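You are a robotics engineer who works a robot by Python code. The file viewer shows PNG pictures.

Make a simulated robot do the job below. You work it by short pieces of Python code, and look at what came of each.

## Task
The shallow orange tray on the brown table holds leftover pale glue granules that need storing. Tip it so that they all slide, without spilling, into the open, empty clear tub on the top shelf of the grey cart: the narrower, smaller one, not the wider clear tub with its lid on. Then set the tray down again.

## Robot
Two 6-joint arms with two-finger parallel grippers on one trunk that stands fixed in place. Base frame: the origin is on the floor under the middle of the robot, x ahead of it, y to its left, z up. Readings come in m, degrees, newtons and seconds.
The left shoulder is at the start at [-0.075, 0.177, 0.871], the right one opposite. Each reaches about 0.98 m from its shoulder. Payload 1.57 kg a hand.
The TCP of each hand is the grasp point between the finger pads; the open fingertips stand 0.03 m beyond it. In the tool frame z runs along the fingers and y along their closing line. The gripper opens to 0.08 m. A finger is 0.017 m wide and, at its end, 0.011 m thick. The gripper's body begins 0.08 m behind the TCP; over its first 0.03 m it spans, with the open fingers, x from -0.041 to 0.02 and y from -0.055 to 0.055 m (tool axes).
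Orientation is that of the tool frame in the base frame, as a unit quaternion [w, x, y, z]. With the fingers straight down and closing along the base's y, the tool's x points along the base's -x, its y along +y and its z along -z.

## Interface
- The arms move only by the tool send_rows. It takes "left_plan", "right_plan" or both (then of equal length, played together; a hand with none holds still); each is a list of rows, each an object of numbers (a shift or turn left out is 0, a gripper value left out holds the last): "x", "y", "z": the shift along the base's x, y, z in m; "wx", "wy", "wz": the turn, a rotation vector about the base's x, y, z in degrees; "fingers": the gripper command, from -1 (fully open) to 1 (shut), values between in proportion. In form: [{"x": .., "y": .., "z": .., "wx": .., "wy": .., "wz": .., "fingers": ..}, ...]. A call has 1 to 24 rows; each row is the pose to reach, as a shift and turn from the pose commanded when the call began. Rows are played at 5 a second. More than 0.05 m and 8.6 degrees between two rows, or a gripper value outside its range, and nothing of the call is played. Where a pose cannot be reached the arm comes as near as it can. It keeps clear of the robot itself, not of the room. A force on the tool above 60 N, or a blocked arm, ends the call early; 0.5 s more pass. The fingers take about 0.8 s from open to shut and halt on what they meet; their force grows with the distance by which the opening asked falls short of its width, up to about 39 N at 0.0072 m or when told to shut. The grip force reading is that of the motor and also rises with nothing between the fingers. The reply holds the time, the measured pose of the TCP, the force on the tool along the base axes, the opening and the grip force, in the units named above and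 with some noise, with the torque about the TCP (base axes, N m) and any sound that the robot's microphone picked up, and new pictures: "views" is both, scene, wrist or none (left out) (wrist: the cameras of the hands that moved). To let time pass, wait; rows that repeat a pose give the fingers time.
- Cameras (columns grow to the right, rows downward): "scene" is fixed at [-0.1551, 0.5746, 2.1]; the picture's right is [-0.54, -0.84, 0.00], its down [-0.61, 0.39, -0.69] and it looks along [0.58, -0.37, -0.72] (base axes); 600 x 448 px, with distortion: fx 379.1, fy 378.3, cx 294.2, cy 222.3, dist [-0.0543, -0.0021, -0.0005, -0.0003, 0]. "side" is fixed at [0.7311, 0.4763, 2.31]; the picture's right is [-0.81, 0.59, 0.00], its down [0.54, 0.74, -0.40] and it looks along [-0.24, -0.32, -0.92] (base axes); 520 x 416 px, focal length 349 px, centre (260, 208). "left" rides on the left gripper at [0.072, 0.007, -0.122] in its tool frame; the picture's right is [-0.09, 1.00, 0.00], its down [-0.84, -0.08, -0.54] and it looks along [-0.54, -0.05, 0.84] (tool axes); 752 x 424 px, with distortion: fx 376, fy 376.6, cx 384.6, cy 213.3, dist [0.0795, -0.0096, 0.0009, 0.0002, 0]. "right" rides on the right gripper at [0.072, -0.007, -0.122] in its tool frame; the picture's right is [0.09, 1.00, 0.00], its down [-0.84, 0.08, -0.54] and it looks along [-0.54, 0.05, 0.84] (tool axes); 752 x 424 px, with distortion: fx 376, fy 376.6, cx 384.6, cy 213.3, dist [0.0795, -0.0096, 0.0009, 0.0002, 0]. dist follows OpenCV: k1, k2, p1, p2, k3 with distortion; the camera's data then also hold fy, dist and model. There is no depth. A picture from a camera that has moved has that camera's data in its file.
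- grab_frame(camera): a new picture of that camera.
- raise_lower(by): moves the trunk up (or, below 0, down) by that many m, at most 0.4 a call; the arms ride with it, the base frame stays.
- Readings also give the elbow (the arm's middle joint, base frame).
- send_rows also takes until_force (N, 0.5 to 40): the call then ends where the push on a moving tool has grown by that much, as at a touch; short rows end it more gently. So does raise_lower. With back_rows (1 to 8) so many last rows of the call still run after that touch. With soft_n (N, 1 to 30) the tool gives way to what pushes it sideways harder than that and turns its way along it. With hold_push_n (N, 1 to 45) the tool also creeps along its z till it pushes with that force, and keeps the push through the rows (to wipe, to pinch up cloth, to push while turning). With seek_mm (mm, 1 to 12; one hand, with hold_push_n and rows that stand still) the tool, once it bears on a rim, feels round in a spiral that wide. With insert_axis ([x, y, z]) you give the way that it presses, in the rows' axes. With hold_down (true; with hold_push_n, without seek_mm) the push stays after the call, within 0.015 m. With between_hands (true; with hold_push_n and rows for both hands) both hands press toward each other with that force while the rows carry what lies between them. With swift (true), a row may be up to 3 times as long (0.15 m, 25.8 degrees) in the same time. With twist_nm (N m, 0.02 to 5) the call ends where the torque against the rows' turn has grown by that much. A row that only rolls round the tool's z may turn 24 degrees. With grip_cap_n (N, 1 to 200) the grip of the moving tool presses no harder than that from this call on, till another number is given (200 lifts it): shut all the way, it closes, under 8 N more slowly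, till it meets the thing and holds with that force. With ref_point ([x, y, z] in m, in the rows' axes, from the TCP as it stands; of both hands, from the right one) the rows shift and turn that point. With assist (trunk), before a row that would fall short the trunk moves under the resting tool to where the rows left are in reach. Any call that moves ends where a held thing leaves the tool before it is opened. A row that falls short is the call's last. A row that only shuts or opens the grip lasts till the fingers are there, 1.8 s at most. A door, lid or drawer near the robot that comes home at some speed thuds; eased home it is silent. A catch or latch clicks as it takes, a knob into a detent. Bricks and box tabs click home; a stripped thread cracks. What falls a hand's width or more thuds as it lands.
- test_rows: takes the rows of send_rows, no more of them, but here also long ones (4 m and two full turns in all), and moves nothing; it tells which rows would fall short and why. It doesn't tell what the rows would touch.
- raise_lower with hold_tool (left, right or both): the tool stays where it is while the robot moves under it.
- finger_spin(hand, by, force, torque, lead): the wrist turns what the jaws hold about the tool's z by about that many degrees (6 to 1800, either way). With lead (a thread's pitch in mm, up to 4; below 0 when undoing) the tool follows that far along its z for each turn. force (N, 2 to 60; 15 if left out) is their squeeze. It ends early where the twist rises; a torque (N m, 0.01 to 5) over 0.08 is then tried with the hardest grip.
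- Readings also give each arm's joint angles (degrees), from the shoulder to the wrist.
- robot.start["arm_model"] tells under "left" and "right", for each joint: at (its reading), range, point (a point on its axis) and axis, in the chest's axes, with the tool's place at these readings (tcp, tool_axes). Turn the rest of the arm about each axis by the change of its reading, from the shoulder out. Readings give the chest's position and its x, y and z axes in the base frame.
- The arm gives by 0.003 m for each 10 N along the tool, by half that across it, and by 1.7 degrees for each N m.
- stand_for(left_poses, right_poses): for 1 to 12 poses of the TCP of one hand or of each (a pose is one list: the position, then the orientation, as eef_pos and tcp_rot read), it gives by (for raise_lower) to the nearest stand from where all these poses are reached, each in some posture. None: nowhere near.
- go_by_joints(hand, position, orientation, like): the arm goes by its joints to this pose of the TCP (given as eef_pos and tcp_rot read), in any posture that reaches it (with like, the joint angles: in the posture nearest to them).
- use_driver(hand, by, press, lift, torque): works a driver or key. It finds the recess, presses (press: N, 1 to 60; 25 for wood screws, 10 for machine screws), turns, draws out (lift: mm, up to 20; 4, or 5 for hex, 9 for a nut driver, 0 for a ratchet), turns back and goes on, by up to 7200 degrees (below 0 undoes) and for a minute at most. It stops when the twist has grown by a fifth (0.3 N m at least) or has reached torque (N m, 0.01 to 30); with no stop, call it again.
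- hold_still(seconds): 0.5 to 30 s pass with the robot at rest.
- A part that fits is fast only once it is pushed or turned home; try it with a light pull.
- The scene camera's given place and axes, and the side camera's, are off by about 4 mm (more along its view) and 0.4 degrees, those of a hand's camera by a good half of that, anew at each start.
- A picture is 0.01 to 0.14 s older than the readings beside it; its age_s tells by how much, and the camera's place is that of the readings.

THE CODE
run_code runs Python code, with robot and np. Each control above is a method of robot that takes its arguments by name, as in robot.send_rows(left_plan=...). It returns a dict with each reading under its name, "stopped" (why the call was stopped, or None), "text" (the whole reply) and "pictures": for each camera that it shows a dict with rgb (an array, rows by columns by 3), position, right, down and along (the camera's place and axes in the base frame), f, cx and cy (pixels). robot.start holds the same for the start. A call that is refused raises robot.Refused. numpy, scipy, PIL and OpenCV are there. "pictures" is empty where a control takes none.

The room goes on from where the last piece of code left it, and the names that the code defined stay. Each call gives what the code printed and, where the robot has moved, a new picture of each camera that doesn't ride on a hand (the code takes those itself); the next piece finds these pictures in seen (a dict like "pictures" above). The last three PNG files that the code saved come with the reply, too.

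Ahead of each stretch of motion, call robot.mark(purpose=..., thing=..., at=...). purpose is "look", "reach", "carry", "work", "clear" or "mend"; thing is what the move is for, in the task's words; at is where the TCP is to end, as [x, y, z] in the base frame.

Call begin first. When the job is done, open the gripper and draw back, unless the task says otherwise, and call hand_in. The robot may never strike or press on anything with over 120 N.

Request:
begin()

```text
The code runs in /workdir/runs/start0.
time_s: 0.0
left_eef_pos: [0.2874, 0.1761, 1.2073]
left_tcp_rot: [-0.001, 0.0, 1.0, 0.0]
left_force: [0.6, -0.2, -0.1]
left_wrist_torque: [0.05, 0.0, -0.01]
left_opening: 0.08
left_grasp_force: 0.1
left_joint angles: [0.0, -1.9, 0.0, 29.6, 0.0, 78.6, 0.0]
left_elbow: [-0.0185, 0.1775, 1.2074]
right_eef_pos: [0.2758, -0.1761, 1.1808]
right_tcp_rot: [0.0, 0.0, 1.0, 0.0]
right_force: [0.1, 0.7, -0.8]
right_wrist_torque: [0.03, 0.0, -0.03]
right_opening: 0.0803
right_grasp_force: 0.0
right_joint angles: [0.0, -9.1, 0.0, 37.8, 0.0, 78.6, 0.0]
right_elbow: [-0.0625, -0.1791, 1.215]
trunk travel left (down, up): [-0.152, 0.176]
chest position: [-0.104, 0.001, 0.8759]
chest axes: [[0.9803, 0.0, -0.1974], [0.0, 1.0, 0.0], [0.1974, 0.0, 0.9803]]
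at 0 s; pictures: scene, side
```

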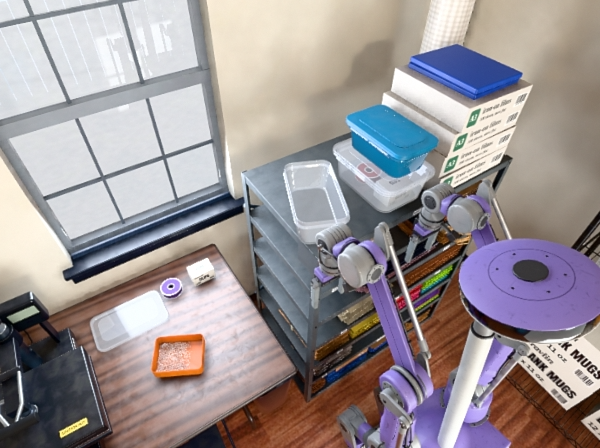

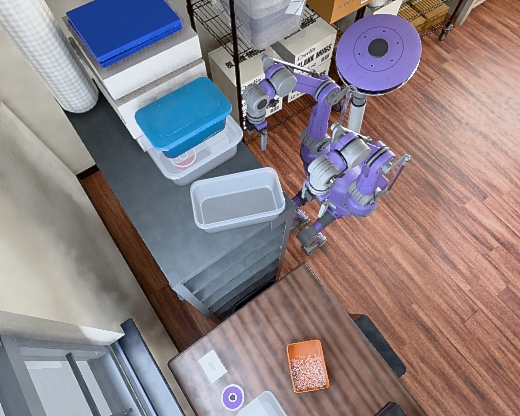

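```python
import cv2, json
from PIL import Image
S=robot.start
print(S.keys())
for k,v in S.items():
    if k not in('pictures','text'): print(k, v)
for c,p in S['pictures'].items():
    print(c,{k:v for k,v in p.items() if k!='rgb'})
def crop(p,box,s,name):
    im=Image.fromarray(p['rgb']).crop(box)
    im=im.resize((im.width*s,im.height*s),Image.BICUBIC); im.save(name)
crop(S['pictures']['scene'],(130,310,230,400),10,'a.png')
crop(S['pictures']['side'],(265,320,355,410),10,'b.png')
```

```text
dict_keys(['stopped', 'text', 'time_s', 'left_eef_pos', 'left_tcp_rot', 'left_force', 'left_wrist_torque', 'left_opening', 'left_grasp_force', 'left_joint angles', 'left_elbow', 'right_eef_pos', 'right_tcp_rot', 'right_force', 'right_wrist_torque', 'right_opening', 'right_grasp_force', 'right_joint angles', 'right_elbow', 'trunk travel left (down, up)', 'chest position', 'chest axes', 'pictures', 'arm_model'])
stopped None
time_s 0.0
left_eef_pos [0.2874, 0.1761, 1.2073]
left_tcp_rot [-0.001, 0.0, 1.0, 0.0]
left_force [0.6, -0.2, -0.1]
left_wrist_torque [0.05, 0.0, -0.01]
left_opening 0.08
left_grasp_force 0.1
left_joint angles [0.0, -1.9, 0.0, 29.6, 0.0, 78.6, 0.0]
left_elbow [-0.0185, 0.1775, 1.2074]
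right_eef_pos [0.2758, -0.1761, 1.1808]
right_tcp_rot [0.0, 0.0, 1.0, 0.0]
right_force [0.1, 0.7, -0.8]
right_wrist_torque [0.03, 0.0, -0.03]
right_opening 0.0803
right_grasp_force 0.0
right_joint angles [0.0, -9.1, 0.0, 37.8, 0.0, 78.6, 0.0]
right_elbow [-0.0625, -0.1791, 1.215]
trunk travel left (down, up) [-0.152, 0.176]
chest position [-0.104, 0.001, 0.8759]
chest axes [[0.9803, 0.0, -0.1974], [0.0, 1.0, 0.0], [0.1974, 0.0, 0.9803]]
arm_model {'left': {'at': [0.0, -1.85, 0.0, 29.58, 0.0, 78.61, 0.0], 'range': [[-129.0, 129.0], [-52.0, 84.0], [0.0, 0.0], [28.0, 167.0], [-164.0, 164.0], [-115.0, 115.0], [-172.0, 172.0]], 'point': [[0.03, 0.1766, -0.1619], [0.03, 0.1766, 0.0], [0.0267, 0.1766, 0.1029], [0.0189, 0.1766, 0.343], [0.1753, 0.1766, 0.6185], [0.2753, 0.1766, 0.6185], [0.2882, 0.1766, 0.5548]], 'axis': [[0.0, 0.0, 1.0], [0.0, 0.0, 0.0], [0.0, 0.0, 0.0], [0.0, 0.0, 0.0], [-1.0, 0.0, 0.0], [0.0, 1.0, 0.0], [-0.1974, 0.0, 0.9803]], 'slides': [False, False, False, False, False, False, False], 'tcp': [0.3188, 0.1766, 0.4028], 'tool_axes': [[-0.9803, 0.0001, -0.1974], [0.0, 1.0, 0.0], [0.1974, 0.0, -0.9803]]}, 'right': {'at': [0.0, -9.14, 0.0, 37.77, -0.01, 78.6, 0.0], 'range': [[-129.0, 129.0], [-52.0, 84.0], [0.0, 0.0], [28.0, 167.0], [-164.0, 164.0], [-115.0, 115.0], [-172.0, 172.0]], 'point': [[0.03, -0.1766, -0.1619], [0.03, -0.1766, 0.0], [0.0136, -0.1766, 0.1017], [-0.0245, -0.1766, 0.3388], [0.1695, -0.1766, 0.5893], [0.2695, -0.1766, 0.5893], [0.2824, -0.1766, 0.5255]], 'axis': [[0.0, 0.0, -1.0], [0.0, 0.0, 0.0], [0.0, 0.0, 0.0], [0.0, 0.0, 0.0], [1.0, -0.0001, 0.0], [0.0001, 1.0, -0.0001], [0.1976, -0.0001, -0.9803]], 'slides': [False, False, False, False, False, False, False], 'tcp': [0.313, -0.1766, 0.3736], 'tool_axes': [[-0.9803, 0.0, -0.1976], [0.0001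, 1.0, -0.0001], [0.1976, -0.0001, -0.9803]]}}
scene {'position': array([-0.1551,  0.5746,  2.1   ]), 'right': array([-0.5409, -0.8411,  0.    ]), 'down': array([-0.6063,  0.3899, -0.6931]), 'along': array([ 0.5829, -0.3749, -0.7209]), 'f': 379.1, 'cx': 294.2, 'cy': 222.3, 'fy': 378.3, 'dist': array([-0.0543, -0.0021, -0.0005, -0.0003,  0.    ]), 'model': 'radial', 'age_s': 0.091}
right {'position': array([ 0.2057, -0.1836,  1.3019]), 'right': array([-9.300e-02,  9.957e-01,  7.000e-04]), 'down': array([0.8369, 0.0778, 0.5417]), 'along': array([ 0.5393,  0.0509, -0.8406]), 'f': 376.0, 'cx': 384.6, 'cy': 213.3, 'fy': 376.6, 'dist': array([ 0.0795, -0.0096,  0.0009,  0.0002,  0.    ]), 'model': 'radial', 'age_s': 0.037}
left {'position': array([0.2156, 0.1849, 1.3279]), 'right': array([0.0919, 0.9957, 0.    ]), 'down': array([ 0.8366, -0.0773,  0.5423]), 'along': array([ 0.5401, -0.0498, -0.8402]), 'f': 376.0, 'cx': 384.6, 'cy': 213.3, 'fy': 376.6, 'dist': array([ 0.0795, -0.0096,  0.0009,  0.0002,  0.    ]), 'model': 'radial', 'age_s': 0.023}
side {'position': array([0.7311, 0.4763, 2.31  ]), 'right': array([-0.8097,  0.5869,  0.    ]), 'down': array([ 0.5376,  0.7416, -0.4012]), 'along': array([-0.2354, -0.3248, -0.916 ]), 'f': 349.1, 'cx': 260.0, 'cy': 208.0, 'age_s': 0.115}
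at 0 s; pictures: a.png, b.png
```

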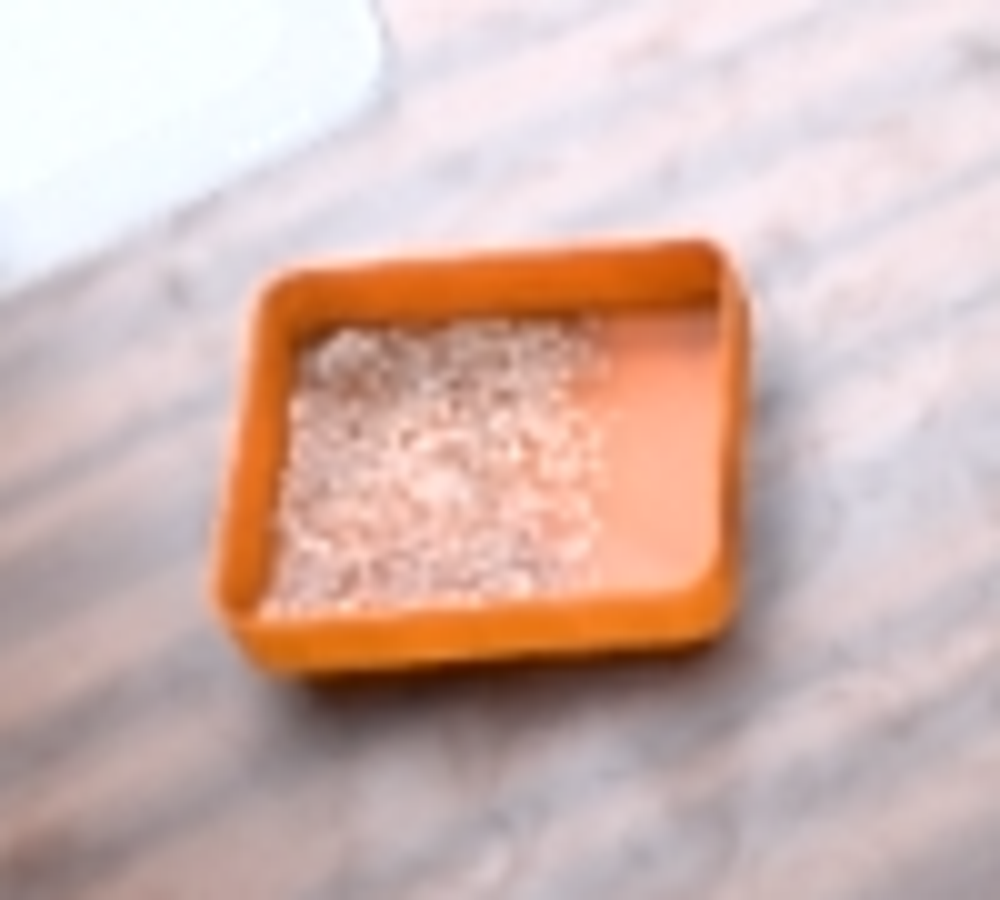

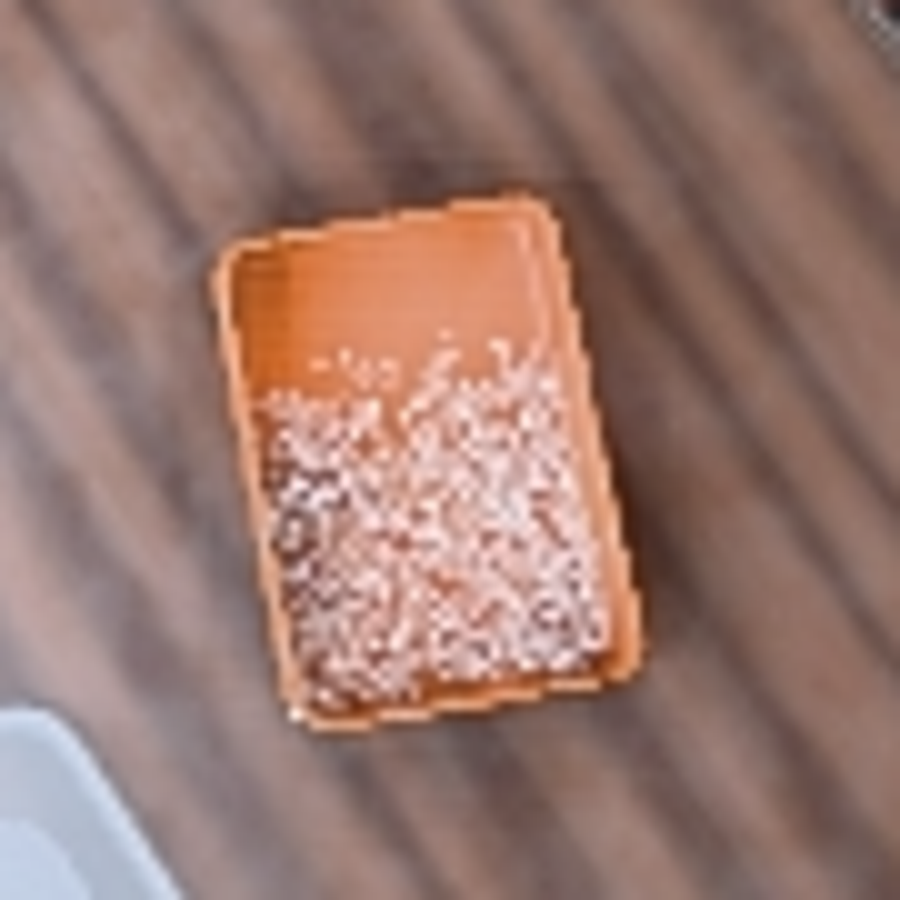

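```python
Image.fromarray(S['pictures']['left']['rgb']).resize((1504,848),Image.BICUBIC).save('c.png')
crop(S['pictures']['scene'],(230,130,400,290),6,'a.png')
crop(S['pictures']['side'],(160,140,320,300),6,'b.png')
```

```text
at 0 s; pictures: c.png, a.png, b.png
```

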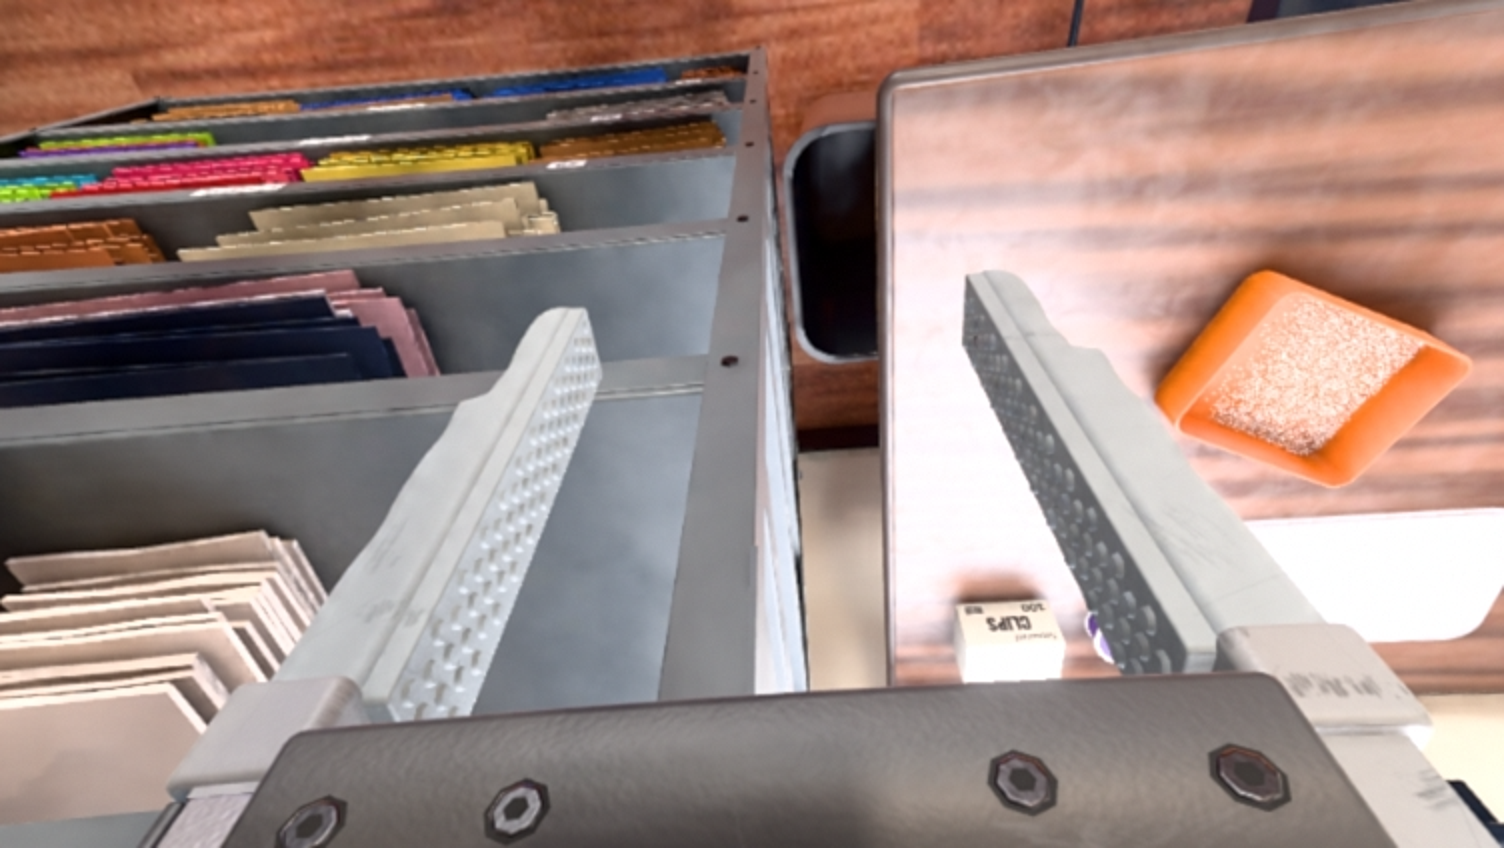

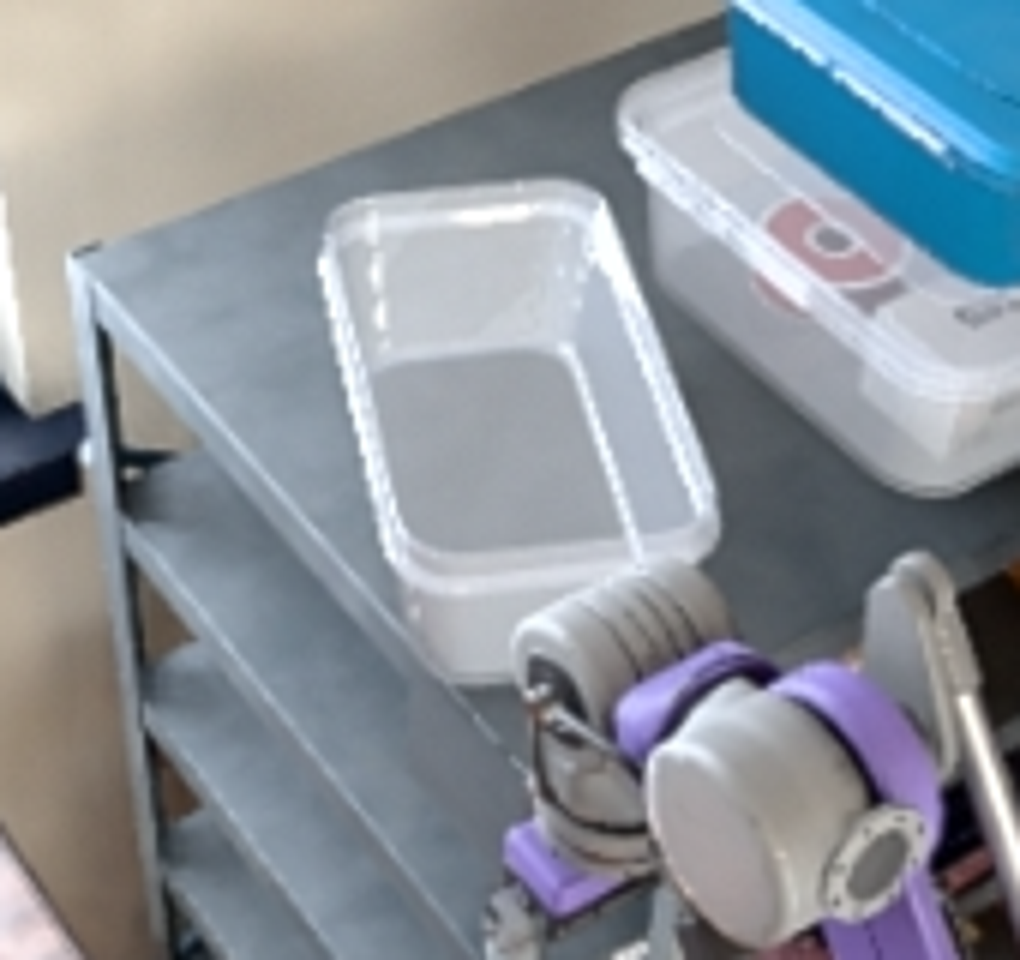

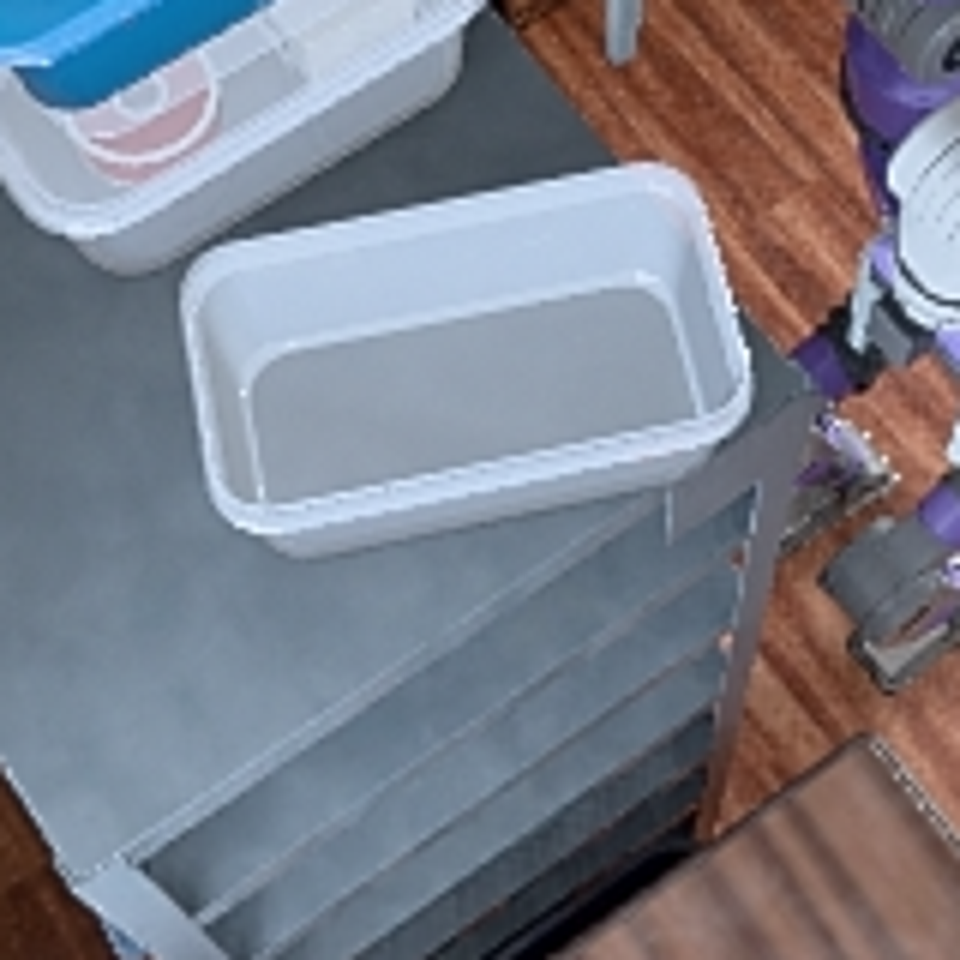

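```python
from scipy.spatial.transform import Rotation as Rot
from scipy.optimize import least_squares
def Kd(p):
    K=np.array([[p['f'],0,p['cx']],[0,p.get('fy',p['f']),p['cy']],[0,0,1.]]); d=np.array(p.get('dist',np.zeros(5)),float)
    return K,d
def Rc(p):
    return np.array([p['right'],p['down'],p['along']],float)
def ray(p,uv):
    K,d=Kd(p)
    n=cv2.undistortPoints(np.array([[uv]],float),K,d)[0,0]
    v=Rc(p).T@np.array([n[0],n[1],1.]); return np.array(p['position'],float),v/np.linalg.norm(v)
def proj(p,X):
    K,d=Kd(p); X=np.atleast_2d(X)
    Y=(X-np.array(p['position']))@Rc(p).T
    return cv2.projectPoints(Y.reshape(-1,1,3),np.zeros(3),np.zeros(3),K,d)[0].reshape(-1,2)
def tri(obs):
    A=np.zeros((3,3));b=np.zeros(3)
    for p,uv in obs:
        o,v=ray(p,uv);M=np.eye(3)-np.outer(v,v);A+=M;b+=M@o
    X=np.linalg.solve(A,b)
    return X,[np.round(proj(p,X)[0]-uv,1) for p,uv in obs]
def onz(p,uv,z):
    o,v=ray(p,uv);return o+v*(z-o[2])/v[2]
P=S['pictures'];sc,sd,lf=P['scene'],P['side'],P['left']
def c2(o,s,uv): return (o[0]+(uv[0]+.5)/s-.5,o[1]+(uv[1]+.5)/s-.5)
np.set_printoptions(precision=4,suppress=True)
# tray corners
sC={'farbare':(728,245),'nearbare':(730,585),'nearfull':(220,612),'farfull':(270,282)}
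dC={'farbare':(222,250),'nearbare':(545,198),'nearfull':(638,672),'farfull':(298,725)}
lC={'farbare':(1172,420),'nearbare':(1275,275),'nearfull':(1468,362),'farfull':(1337,484)}
for k in sC:
    print(k,tri([(sc,c2((130,310),10,sC[k])),(sd,c2((265,320),10,dC[k]))]),tri([(sc,c2((130,310),10,sC[k])),(sd,c2((265,320),10,dC[k])),(lf,c2((0,0),2,lC[k]))]))
# tub rim
sT={'farL':(333,212),'farR':(595,188),'nearR':(715,550),'nearL':(410,592)}
dT={'farL':(232,525),'farR':(190,262),'nearR':(685,170),'nearL':(745,420)}
for k in sT:
    print(k,tri([(sc,c2((230,130),6,sT[k])),(sd,c2((160,140),6,dT[k]))]))
print('cart corner',tri([(sc,c2((230,130),6,(72,258))),(sd,c2((160,140),6,(72,885)))]))
print('table corner',tri([(sc,(297,370)),(sd,(305,262.5)),(lf,(441,37))]))
print('table corner far',tri([(sc,(214,244)),(sd,(167,361))]))
```

```text
farbare (array([0.6069, 0.4948, 0.7768]), [array([ 1. , -0.4]), array([0.5, 0.9])]) (array([0.6053, 0.4958, 0.7701]), [array([1.2, 0.9]), array([0.8, 0.9]), array([-1.4,  3.4])])
nearbare (array([0.486 , 0.5525, 0.7729]), [array([-0.2,  0.1]), array([-0.1, -0.2])]) (array([0.484 , 0.5527, 0.7619]), [array([0.5, 1.8]), array([-0.1, -0.3]), array([-0.2,  4.5])])
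nearfull (array([0.5693, 0.7092, 0.7803]), [array([ 0.4, -0.1]), array([0.2, 0.3])]) (array([0.5686, 0.7103, 0.7711]), [array([0.8, 1.3]), array([0.1, 0.3]), array([-0.1,  3.1])])
farfull (array([0.6882, 0.649 , 0.7721]), [array([ 1. , -0.3]), array([0.5, 0.9])]) (array([0.687 , 0.6503, 0.768 ]), [array([1. , 0.6]), array([0.9, 0.9]), array([-1.4,  2.3])])
farL (array([0.6672, 0.0823, 1.3636]), [array([-0.6,  0.4]), array([-0.3, -0.7])])
farR (array([ 0.6096, -0.0488,  1.3642]), [array([ 0.1, -0. ]), array([0. , 0.1])])
nearR (array([0.3709, 0.0549, 1.3542]), [array([ 1.1, -0.6]), array([0.4, 1. ])])
nearL (array([0.4296, 0.1837, 1.347 ]), [array([ 0.9, -0.5]), array([0.4, 0.8])])
cart corner (array([0.8265, 0.1609, 1.2627]), [array([ 0.6, -0.3]), array([0.3, 0.7])])
table corner (array([0.3139, 0.2591, 0.7194]), [array([0.4, 0.8]), array([ 0.2, -0.2]), array([0.1, 3.3])])
table corner far (array([1.0458, 0.2541, 0.7213]), [array([ 1. , -0.4]), array([0.5, 1.2])])
at 0 s; pictures: none, as the robot has not moved
```

```python
Image.fromarray(S['pictures']['right']['rgb']).resize((1504,848),Image.BICUBIC).save('c.png')
crop(sc,(280,20,600,320),4,'a.png')
crop(sd,(100,30,420,290),4,'b.png')
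def q_of(R):
    q=Rot.from_matrix(R).as_quat(); return [float(q[3]),float(q[0]),float(q[1]),float(q[2])]
def R_of(q): return Rot.from_quat([q[1],q[2],q[3],q[0]]).as_matrix()
R0=R_of([0,0,1,0])
import time
t=time.time()
for x,z in [(0.3,1.3),(0.3,1.35),(0.3,1.4),(0.3,1.45),(0.4,1.3),(0.4,1.35),(0.5,1.25)]:
    r=robot.stand_for(left_poses=[[x,0.177,z,0,0,1,0]])
    print(x,z,r)
print(time.time()-t)
print(robot.test_rows(left_plan=[{'z':0.2}]))
```

```text
0.3 1.3 {'stopped': None, 'text': 'by: 0.1', 'by': 0.1, 'pictures': {}}
0.3 1.35 {'stopped': None, 'text': 'by: None', 'by': None, 'pictures': {}}
0.3 1.4 {'stopped': None, 'text': 'by: None', 'by': None, 'pictures': {}}
0.3 1.45 {'stopped': None, 'text': 'by: None', 'by': None, 'pictures': {}}
0.4 1.3 {'stopped': None, 'text': 'by: None', 'by': None, 'pictures': {}}
0.4 1.35 {'stopped': None, 'text': 'by: None', 'by': None, 'pictures': {}}
0.5 1.25 {'stopped': None, 'text': 'by: None', 'by': None, 'pictures': {}}
1.220566987991333
{'stopped': None, 'text': 'left hand would fall short: row 1 (row 1: joint 3 at its end (1 is at the shoulder); short by 0.196 m and 0.0 degrees; no clear posture reaches the last pose from here; with assist the robot looks for a place from which the rows are in reach)', 'left hand would fall short': 'row 1 (row 1: joint 3 at its end (1 is at the shoulder); short by 0.196 m and 0.0 degrees; no clear posture reaches the last pose from here; with assist the robot looks for a place from which the rows are in reach)', 'pictures': {}}
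at 0 s; pictures: scene, side, c.png, a.png, b.png
```

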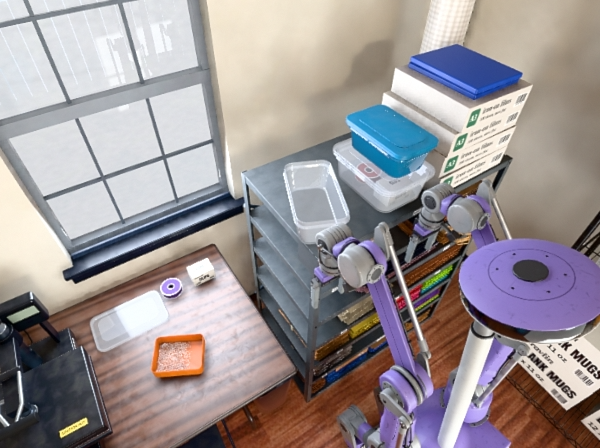

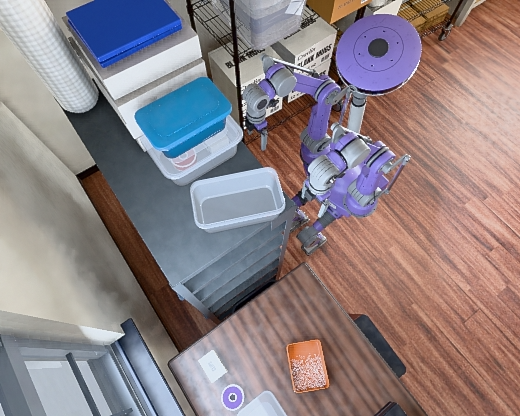

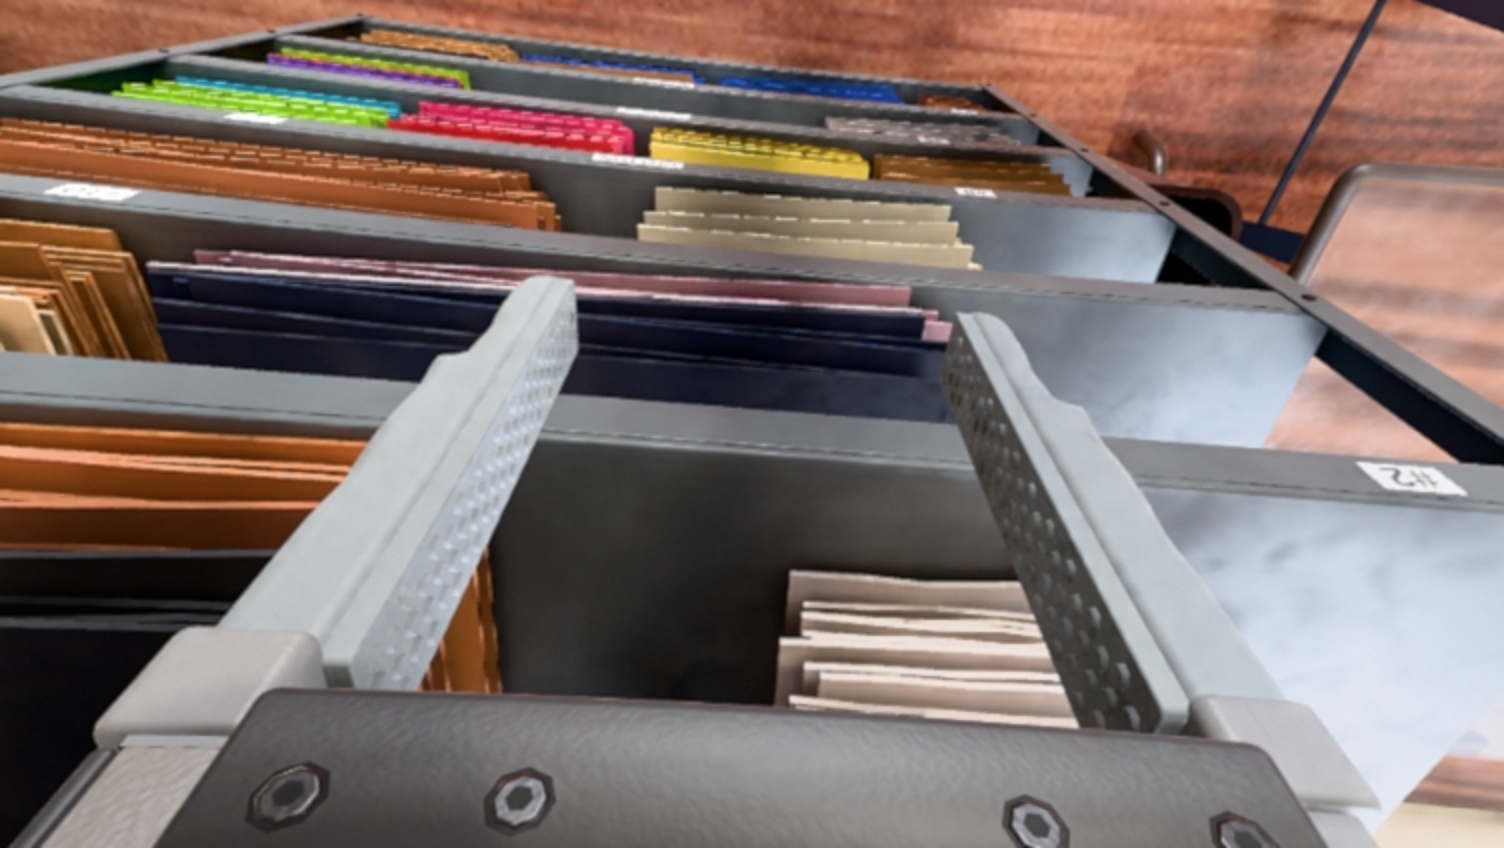

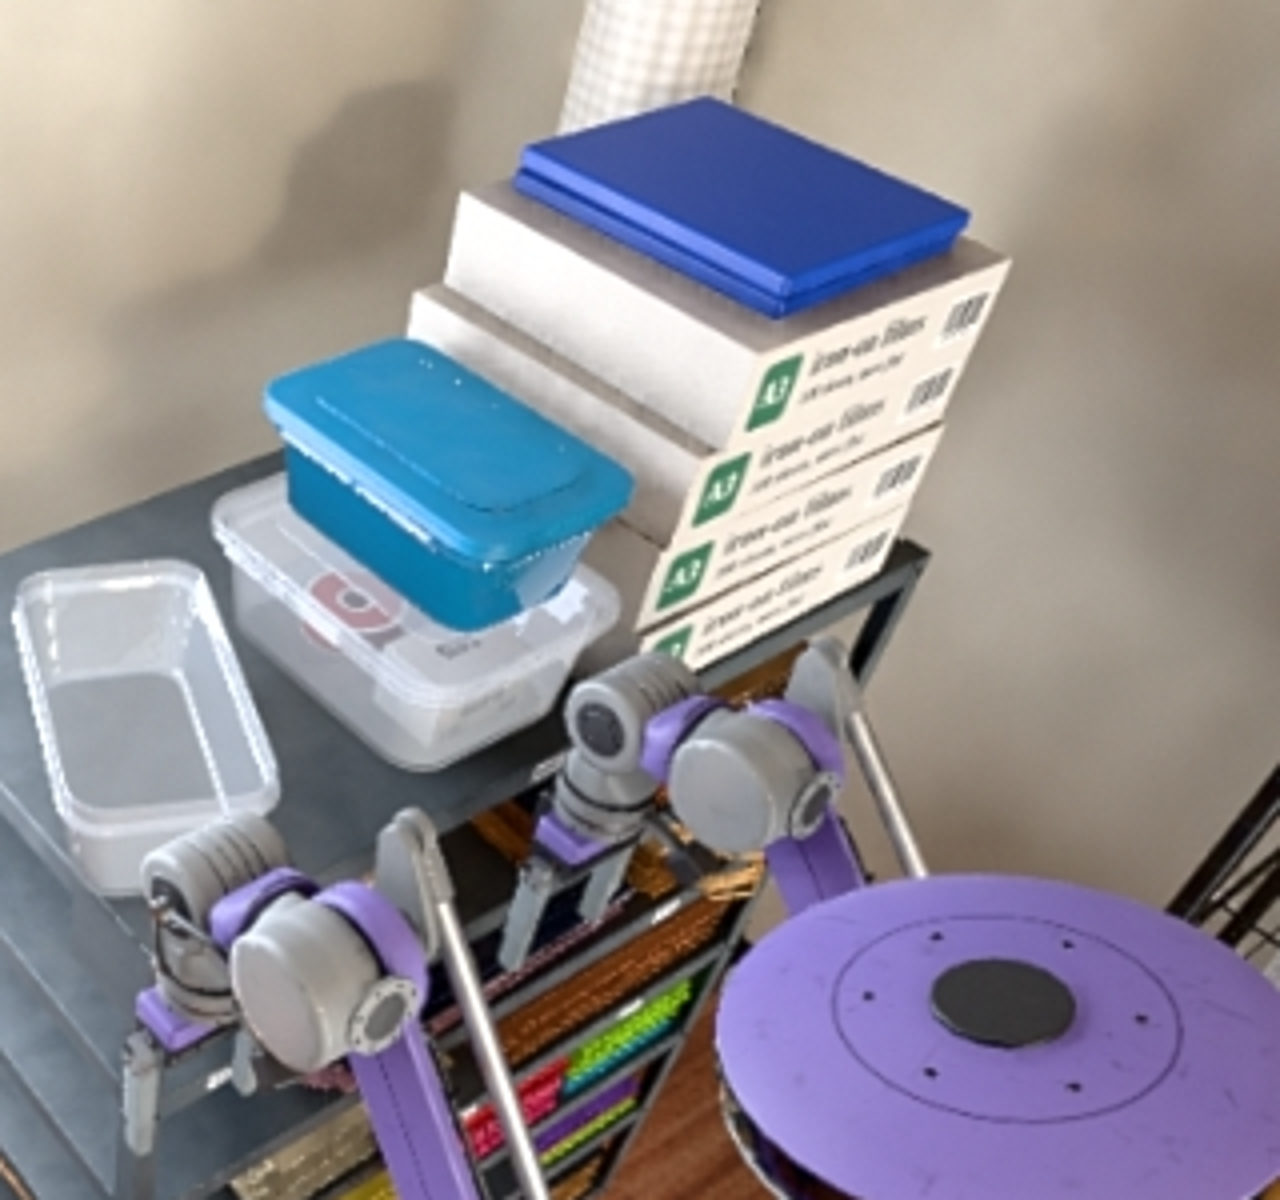

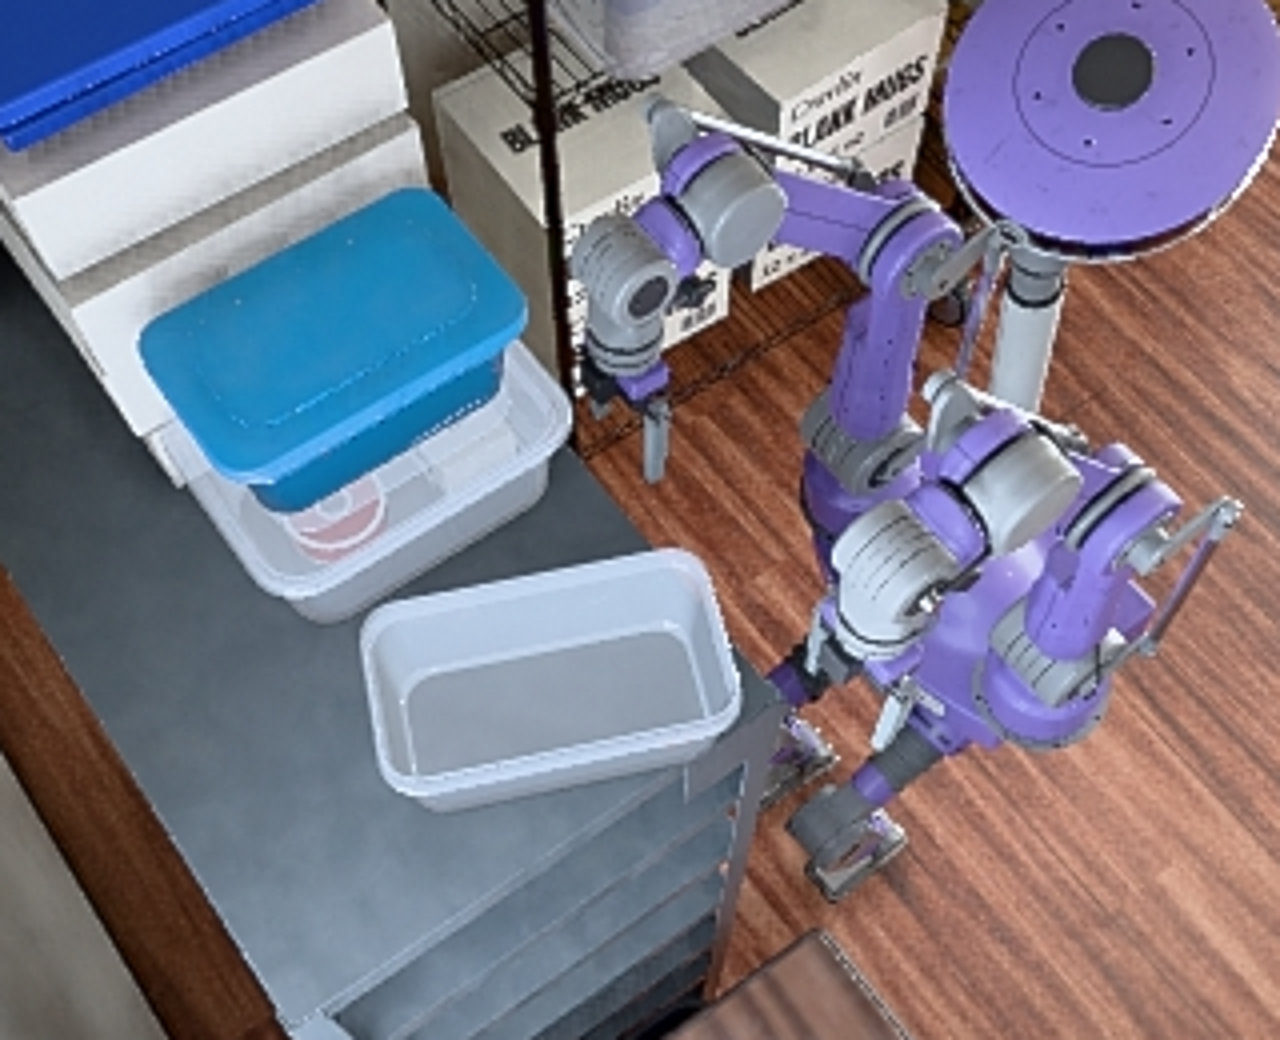

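```python
def Rtool(zdir,xhint):
    z=np.array(zdir,float);z/=np.linalg.norm(z);x=np.array(xhint,float);x-=z*(x@z);x/=np.linalg.norm(x);return np.column_stack([x,np.cross(z,x),z])
def sf_w(w,R):
    p=np.array(w)+0.22*R[:,2]
    return robot.stand_for(left_poses=[[*map(float,p),*q_of(R)]])['by']
Rl=Rtool([0.5,0.85,0],[0,0,-1])
t=time.time()
for x,y in [(0.2,0.177),(0.3,0.177),(0.4,0.177),(0.5,0.177),(0.3,0.4)]:
    print(x,y,[(round(z,2),sf_w([x,y,z],Rl)) for z in np.arange(1.36,1.66,0.02)])
print(time.time()-t)
```

```text
0.2 0.177 [(np.float64(1.36), 0.0), (np.float64(1.38), 0.0), (np.float64(1.4), 0.0), (np.float64(1.42), 0.1), (np.float64(1.44), 0.1), (np.float64(1.46), 0.1), (np.float64(1.48), 0.1), (np.float64(1.5), 0.1), (np.float64(1.52), 0.1), (np.float64(1.54), 0.1), (np.float64(1.56), None), (np.float64(1.58), None), (np.float64(1.6), None), (np.float64(1.62), None), (np.float64(1.64), None)]
0.3 0.177 [(np.float64(1.36), 0.1), (np.float64(1.38), 0.1), (np.float64(1.4), 0.1), (np.float64(1.42), 0.1), (np.float64(1.44), 0.1), (np.float64(1.46), 0.1), (np.float64(1.48), 0.1), (np.float64(1.5), 0.1), (np.float64(1.52), 0.1), (np.float64(1.54), 0.1), (np.float64(1.56), None), (np.float64(1.58), None), (np.float64(1.6), None), (np.float64(1.62), None), (np.float64(1.64), None)]
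0.4 0.177 [(np.float64(1.36), 0.1), (np.float64(1.38), 0.1), (np.float64(1.4), 0.1), (np.float64(1.42), 0.1), (np.float64(1.44), 0.1), (np.float64(1.46), 0.1), (np.float64(1.48), 0.1), (np.float64(1.5), 0.1), (np.float64(1.52), None), (np.float64(1.54), None), (np.float64(1.56), None), (np.float64(1.58), None), (np.float64(1.6), None), (np.float64(1.62), None), (np.float64(1.64), None)]
0.5 0.177 [(np.float64(1.36), 0.1), (np.float64(1.38), 0.1), (np.float64(1.4), 0.1), (np.float64(1.42), None), (np.float64(1.44), None), (np.float64(1.46), None), (np.float64(1.48), None), (np.float64(1.5), None), (np.float64(1.52), None), (np.float64(1.54), None), (np.float64(1.56), None), (np.float64(1.58), None), (np.float64(1.6), None), (np.float64(1.62), None), (np.float64(1.64), None)]
0.3 0.4 [(np.float64(1.36), 0.1), (np.float64(1.38), 0.1), (np.float64(1.4), 0.1), (np.float64(1.42), 0.1), (np.float64(1.44), 0.1), (np.float64(1.46), 0.1), (np.float64(1.48), 0.1), (np.float64(1.5), 0.1), (np.float64(1.52), 0.1), (np.float64(1.54), None), (np.float64(1.56), None), (np.float64(1.58), None), (np.float64(1.6), None), (np.float64(1.62), None), (np.float64(1.64), None)]
13.205849885940552
at 0 s; pictures: scene, side
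```

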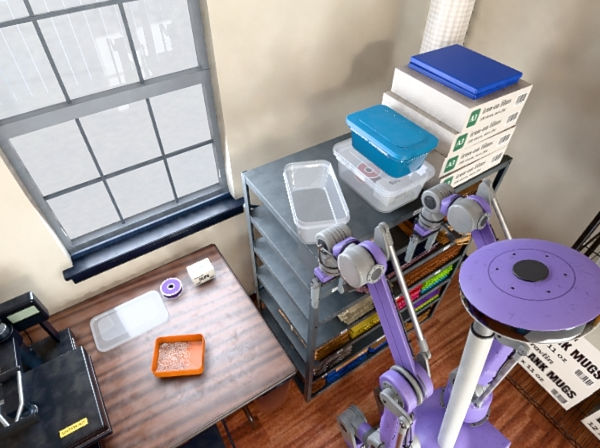

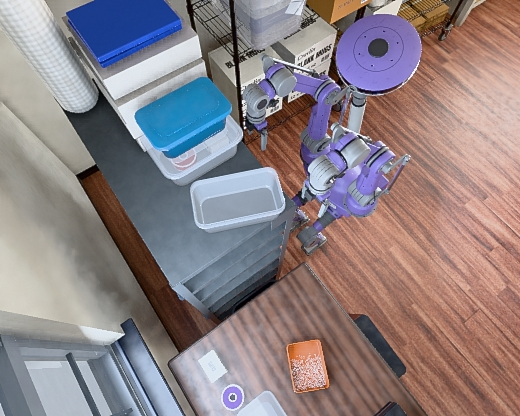

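```python
from scipy.spatial import ConvexHull
from scipy.ndimage import map_coordinates, gaussian_filter
def rr(L,W,r,n=6):
    pts=[]
    for (sx,sy,a0) in [(1,1,0),(-1,1,90),(-1,-1,180),(1,-1,270)]:
        for a in np.radians(np.linspace(a0,a0+90,n)):
            pts.append([sx*(L/2-r)+r*np.cos(a),sy*(W/2-r)+r*np.sin(a)])
    return np.array(pts)
def ring(cx,cy,yaw,L,W,r,z,dense=False):
    p=rr(L,W,r)
    if dense:
        q=np.vstack([p,p[:1]]);p=np.vstack([np.linspace(q[i],q[i+1],max(1,int(np.linalg.norm(q[i+1]-q[i])/0.01)),endpoint=False) for i in range(len(p))])
    c,s=np.cos(np.radians(yaw)),np.sin(np.radians(yaw))
    return np.column_stack([cx+c*p[:,0]-s*p[:,1],cy+s*p[:,0]+c*p[:,1],np.full(len(p),z)])
def pdist(pts,poly):
    a=poly;b=np.roll(poly,-1,0);d=b-a
    t=np.clip(((pts[:,None]-a)*d).sum(-1)/((d*d).sum(-1)+1e-12),0,1)
    return np.linalg.norm(pts[:,None]-(a+t[...,None]*d),axis=-1).min(1)
def hulld(pts,P2):
    h=ConvexHull(P2);return (pts@h.equations[:,:2].T+h.equations[:,2]).max(1)
def orange_contour(p,box,thr=0.42,s=4):
    im=p['rgb'][box[1]:box[3],box[0]:box[2]]
    im=cv2.resize(im,None,fx=s,fy=s,interpolation=cv2.INTER_CUBIC).astype(float)
    m=((im[...,0]-im[...,2])>thr*255).astype(np.uint8)
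    cs,_=cv2.findContours(m,cv2.RETR_EXTERNAL,cv2.CHAIN_APPROX_NONE)
    cs=[c for c in cs if cv2.contourArea(c)>60]
    h=cv2.convexHull(np.vstack(cs));mm=np.zeros_like(m);cv2.fillPoly(mm,[h],1)
    c=cv2.findContours(mm,cv2.RETR_EXTERNAL,cv2.CHAIN_APPROX_NONE)[0][0][::6,0]
    return (c+.5)/s-.5+np.array(box[:2])
def pert(p,v):
    q=dict(p);R=Rot.from_rotvec(np.radians(v[:3])).as_matrix()
    for k in('right','down','along'):q[k]=R@np.array(p[k])
    q['position']=np.array(p['position'])+v[3:6];return q
def overlay(p,box,s,polys,name,pts=None):
    im=np.array(Image.fromarray(p['rgb']).crop(box).resize(((box[2]-box[0])*s,(box[3]-box[1])*s),Image.BICUBIC))
    cols=[(0,255,0),(0,0,255),(255,0,255),(0,255,255),(255,0,0)]
    for i,X in enumerate(polys):
        u=(proj(p,X)-box[:2]+.5)*s-.5
        cv2.polylines(im,[np.round(np.clip(u,-1e4,1e4)).astype(np.int32)],True,cols[i%5],1,cv2.LINE_AA)
    if pts is not None:
        for u in (pts-box[:2]+.5)*s-.5: cv2.circle(im,tuple(int(a) for a in u),1,(0,0,0),-1)
    Image.fromarray(im).save(name)
bx=[(140,320,220,390),(275,330,345,400),(565,120,750,255)]
cams=[sc,sd,lf]
cont=[orange_contour(sc,bx[0]),orange_contour(sd,bx[1],0.28),orange_contour(lf,bx[2],0.5)]
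rim_extra=[np.array([c2((130,310),10,u) for u in[(300,620),(450,610),(650,598)]]),None,np.array([c2((0,0),2,u) for u in[(1200,385),(1240,337),(1275,295)]])]
def tray_rings(x,dense=False):
    cx,cy,yaw,L,W,r,zr,zb,ins=x[:9]
    return ring(cx,cy,yaw,L,W,r,zr,dense),ring(cx,cy,yaw,L-2*ins,W-2*ins,max(r-ins,0.002),zb,dense)
def res(x):
    a,b=tray_rings(x);o=[]
    for i,p in enumerate(cams):
        v=x[9+6*i:15+6*i];q=pert(p,v)
        o.append(hulld(cont[i],proj(q,np.vstack([a,b])))*0.5)
        if rim_extra[i] is not None:o.append(pdist(rim_extra[i],proj(q,a))*1.5)
        k=1 if i<2 else 1.8
        o.append(k*v[:3]/0.3);o.append(k*v[3:]/0.004)
    return np.concatenate(o)
x0=np.r_[0.587,0.601,62,0.19,0.14,0.012,0.772,0.725,0.004,np.zeros(18)]
f=least_squares(res,x0,x_scale=np.r_[.01,.01,1,.01,.01,.01,.01,.01,.01,np.tile([.3,.3,.3,.004,.004,.004],3)],loss='soft_l1')
print(f.x);tray0=f.x[:9].copy();camfix=[f.x[9+6*i:15+6*i] for i in range(3)]
for i,n in enumerate('abc'):overlay(pert(cams[i],camfix[i]),bx[i],[10,10,6][i],tray_rings(f.x),n+'.png',cont[i])
```

```text
[ 0.5914  0.6121 62.5682  0.1836  0.1403  0.0181  0.7575  0.7178 -0.0015
  0.1167  0.2073  0.0799 -0.0018  0.0008  0.0006  0.3166 -0.2447 -0.0783
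  0.0012  0.0015 -0.0031 -0.0391  0.0508 -0.0229  0.0002 -0.0007  0.0006]
at 0 s; pictures: a.png, b.png, c.png
```

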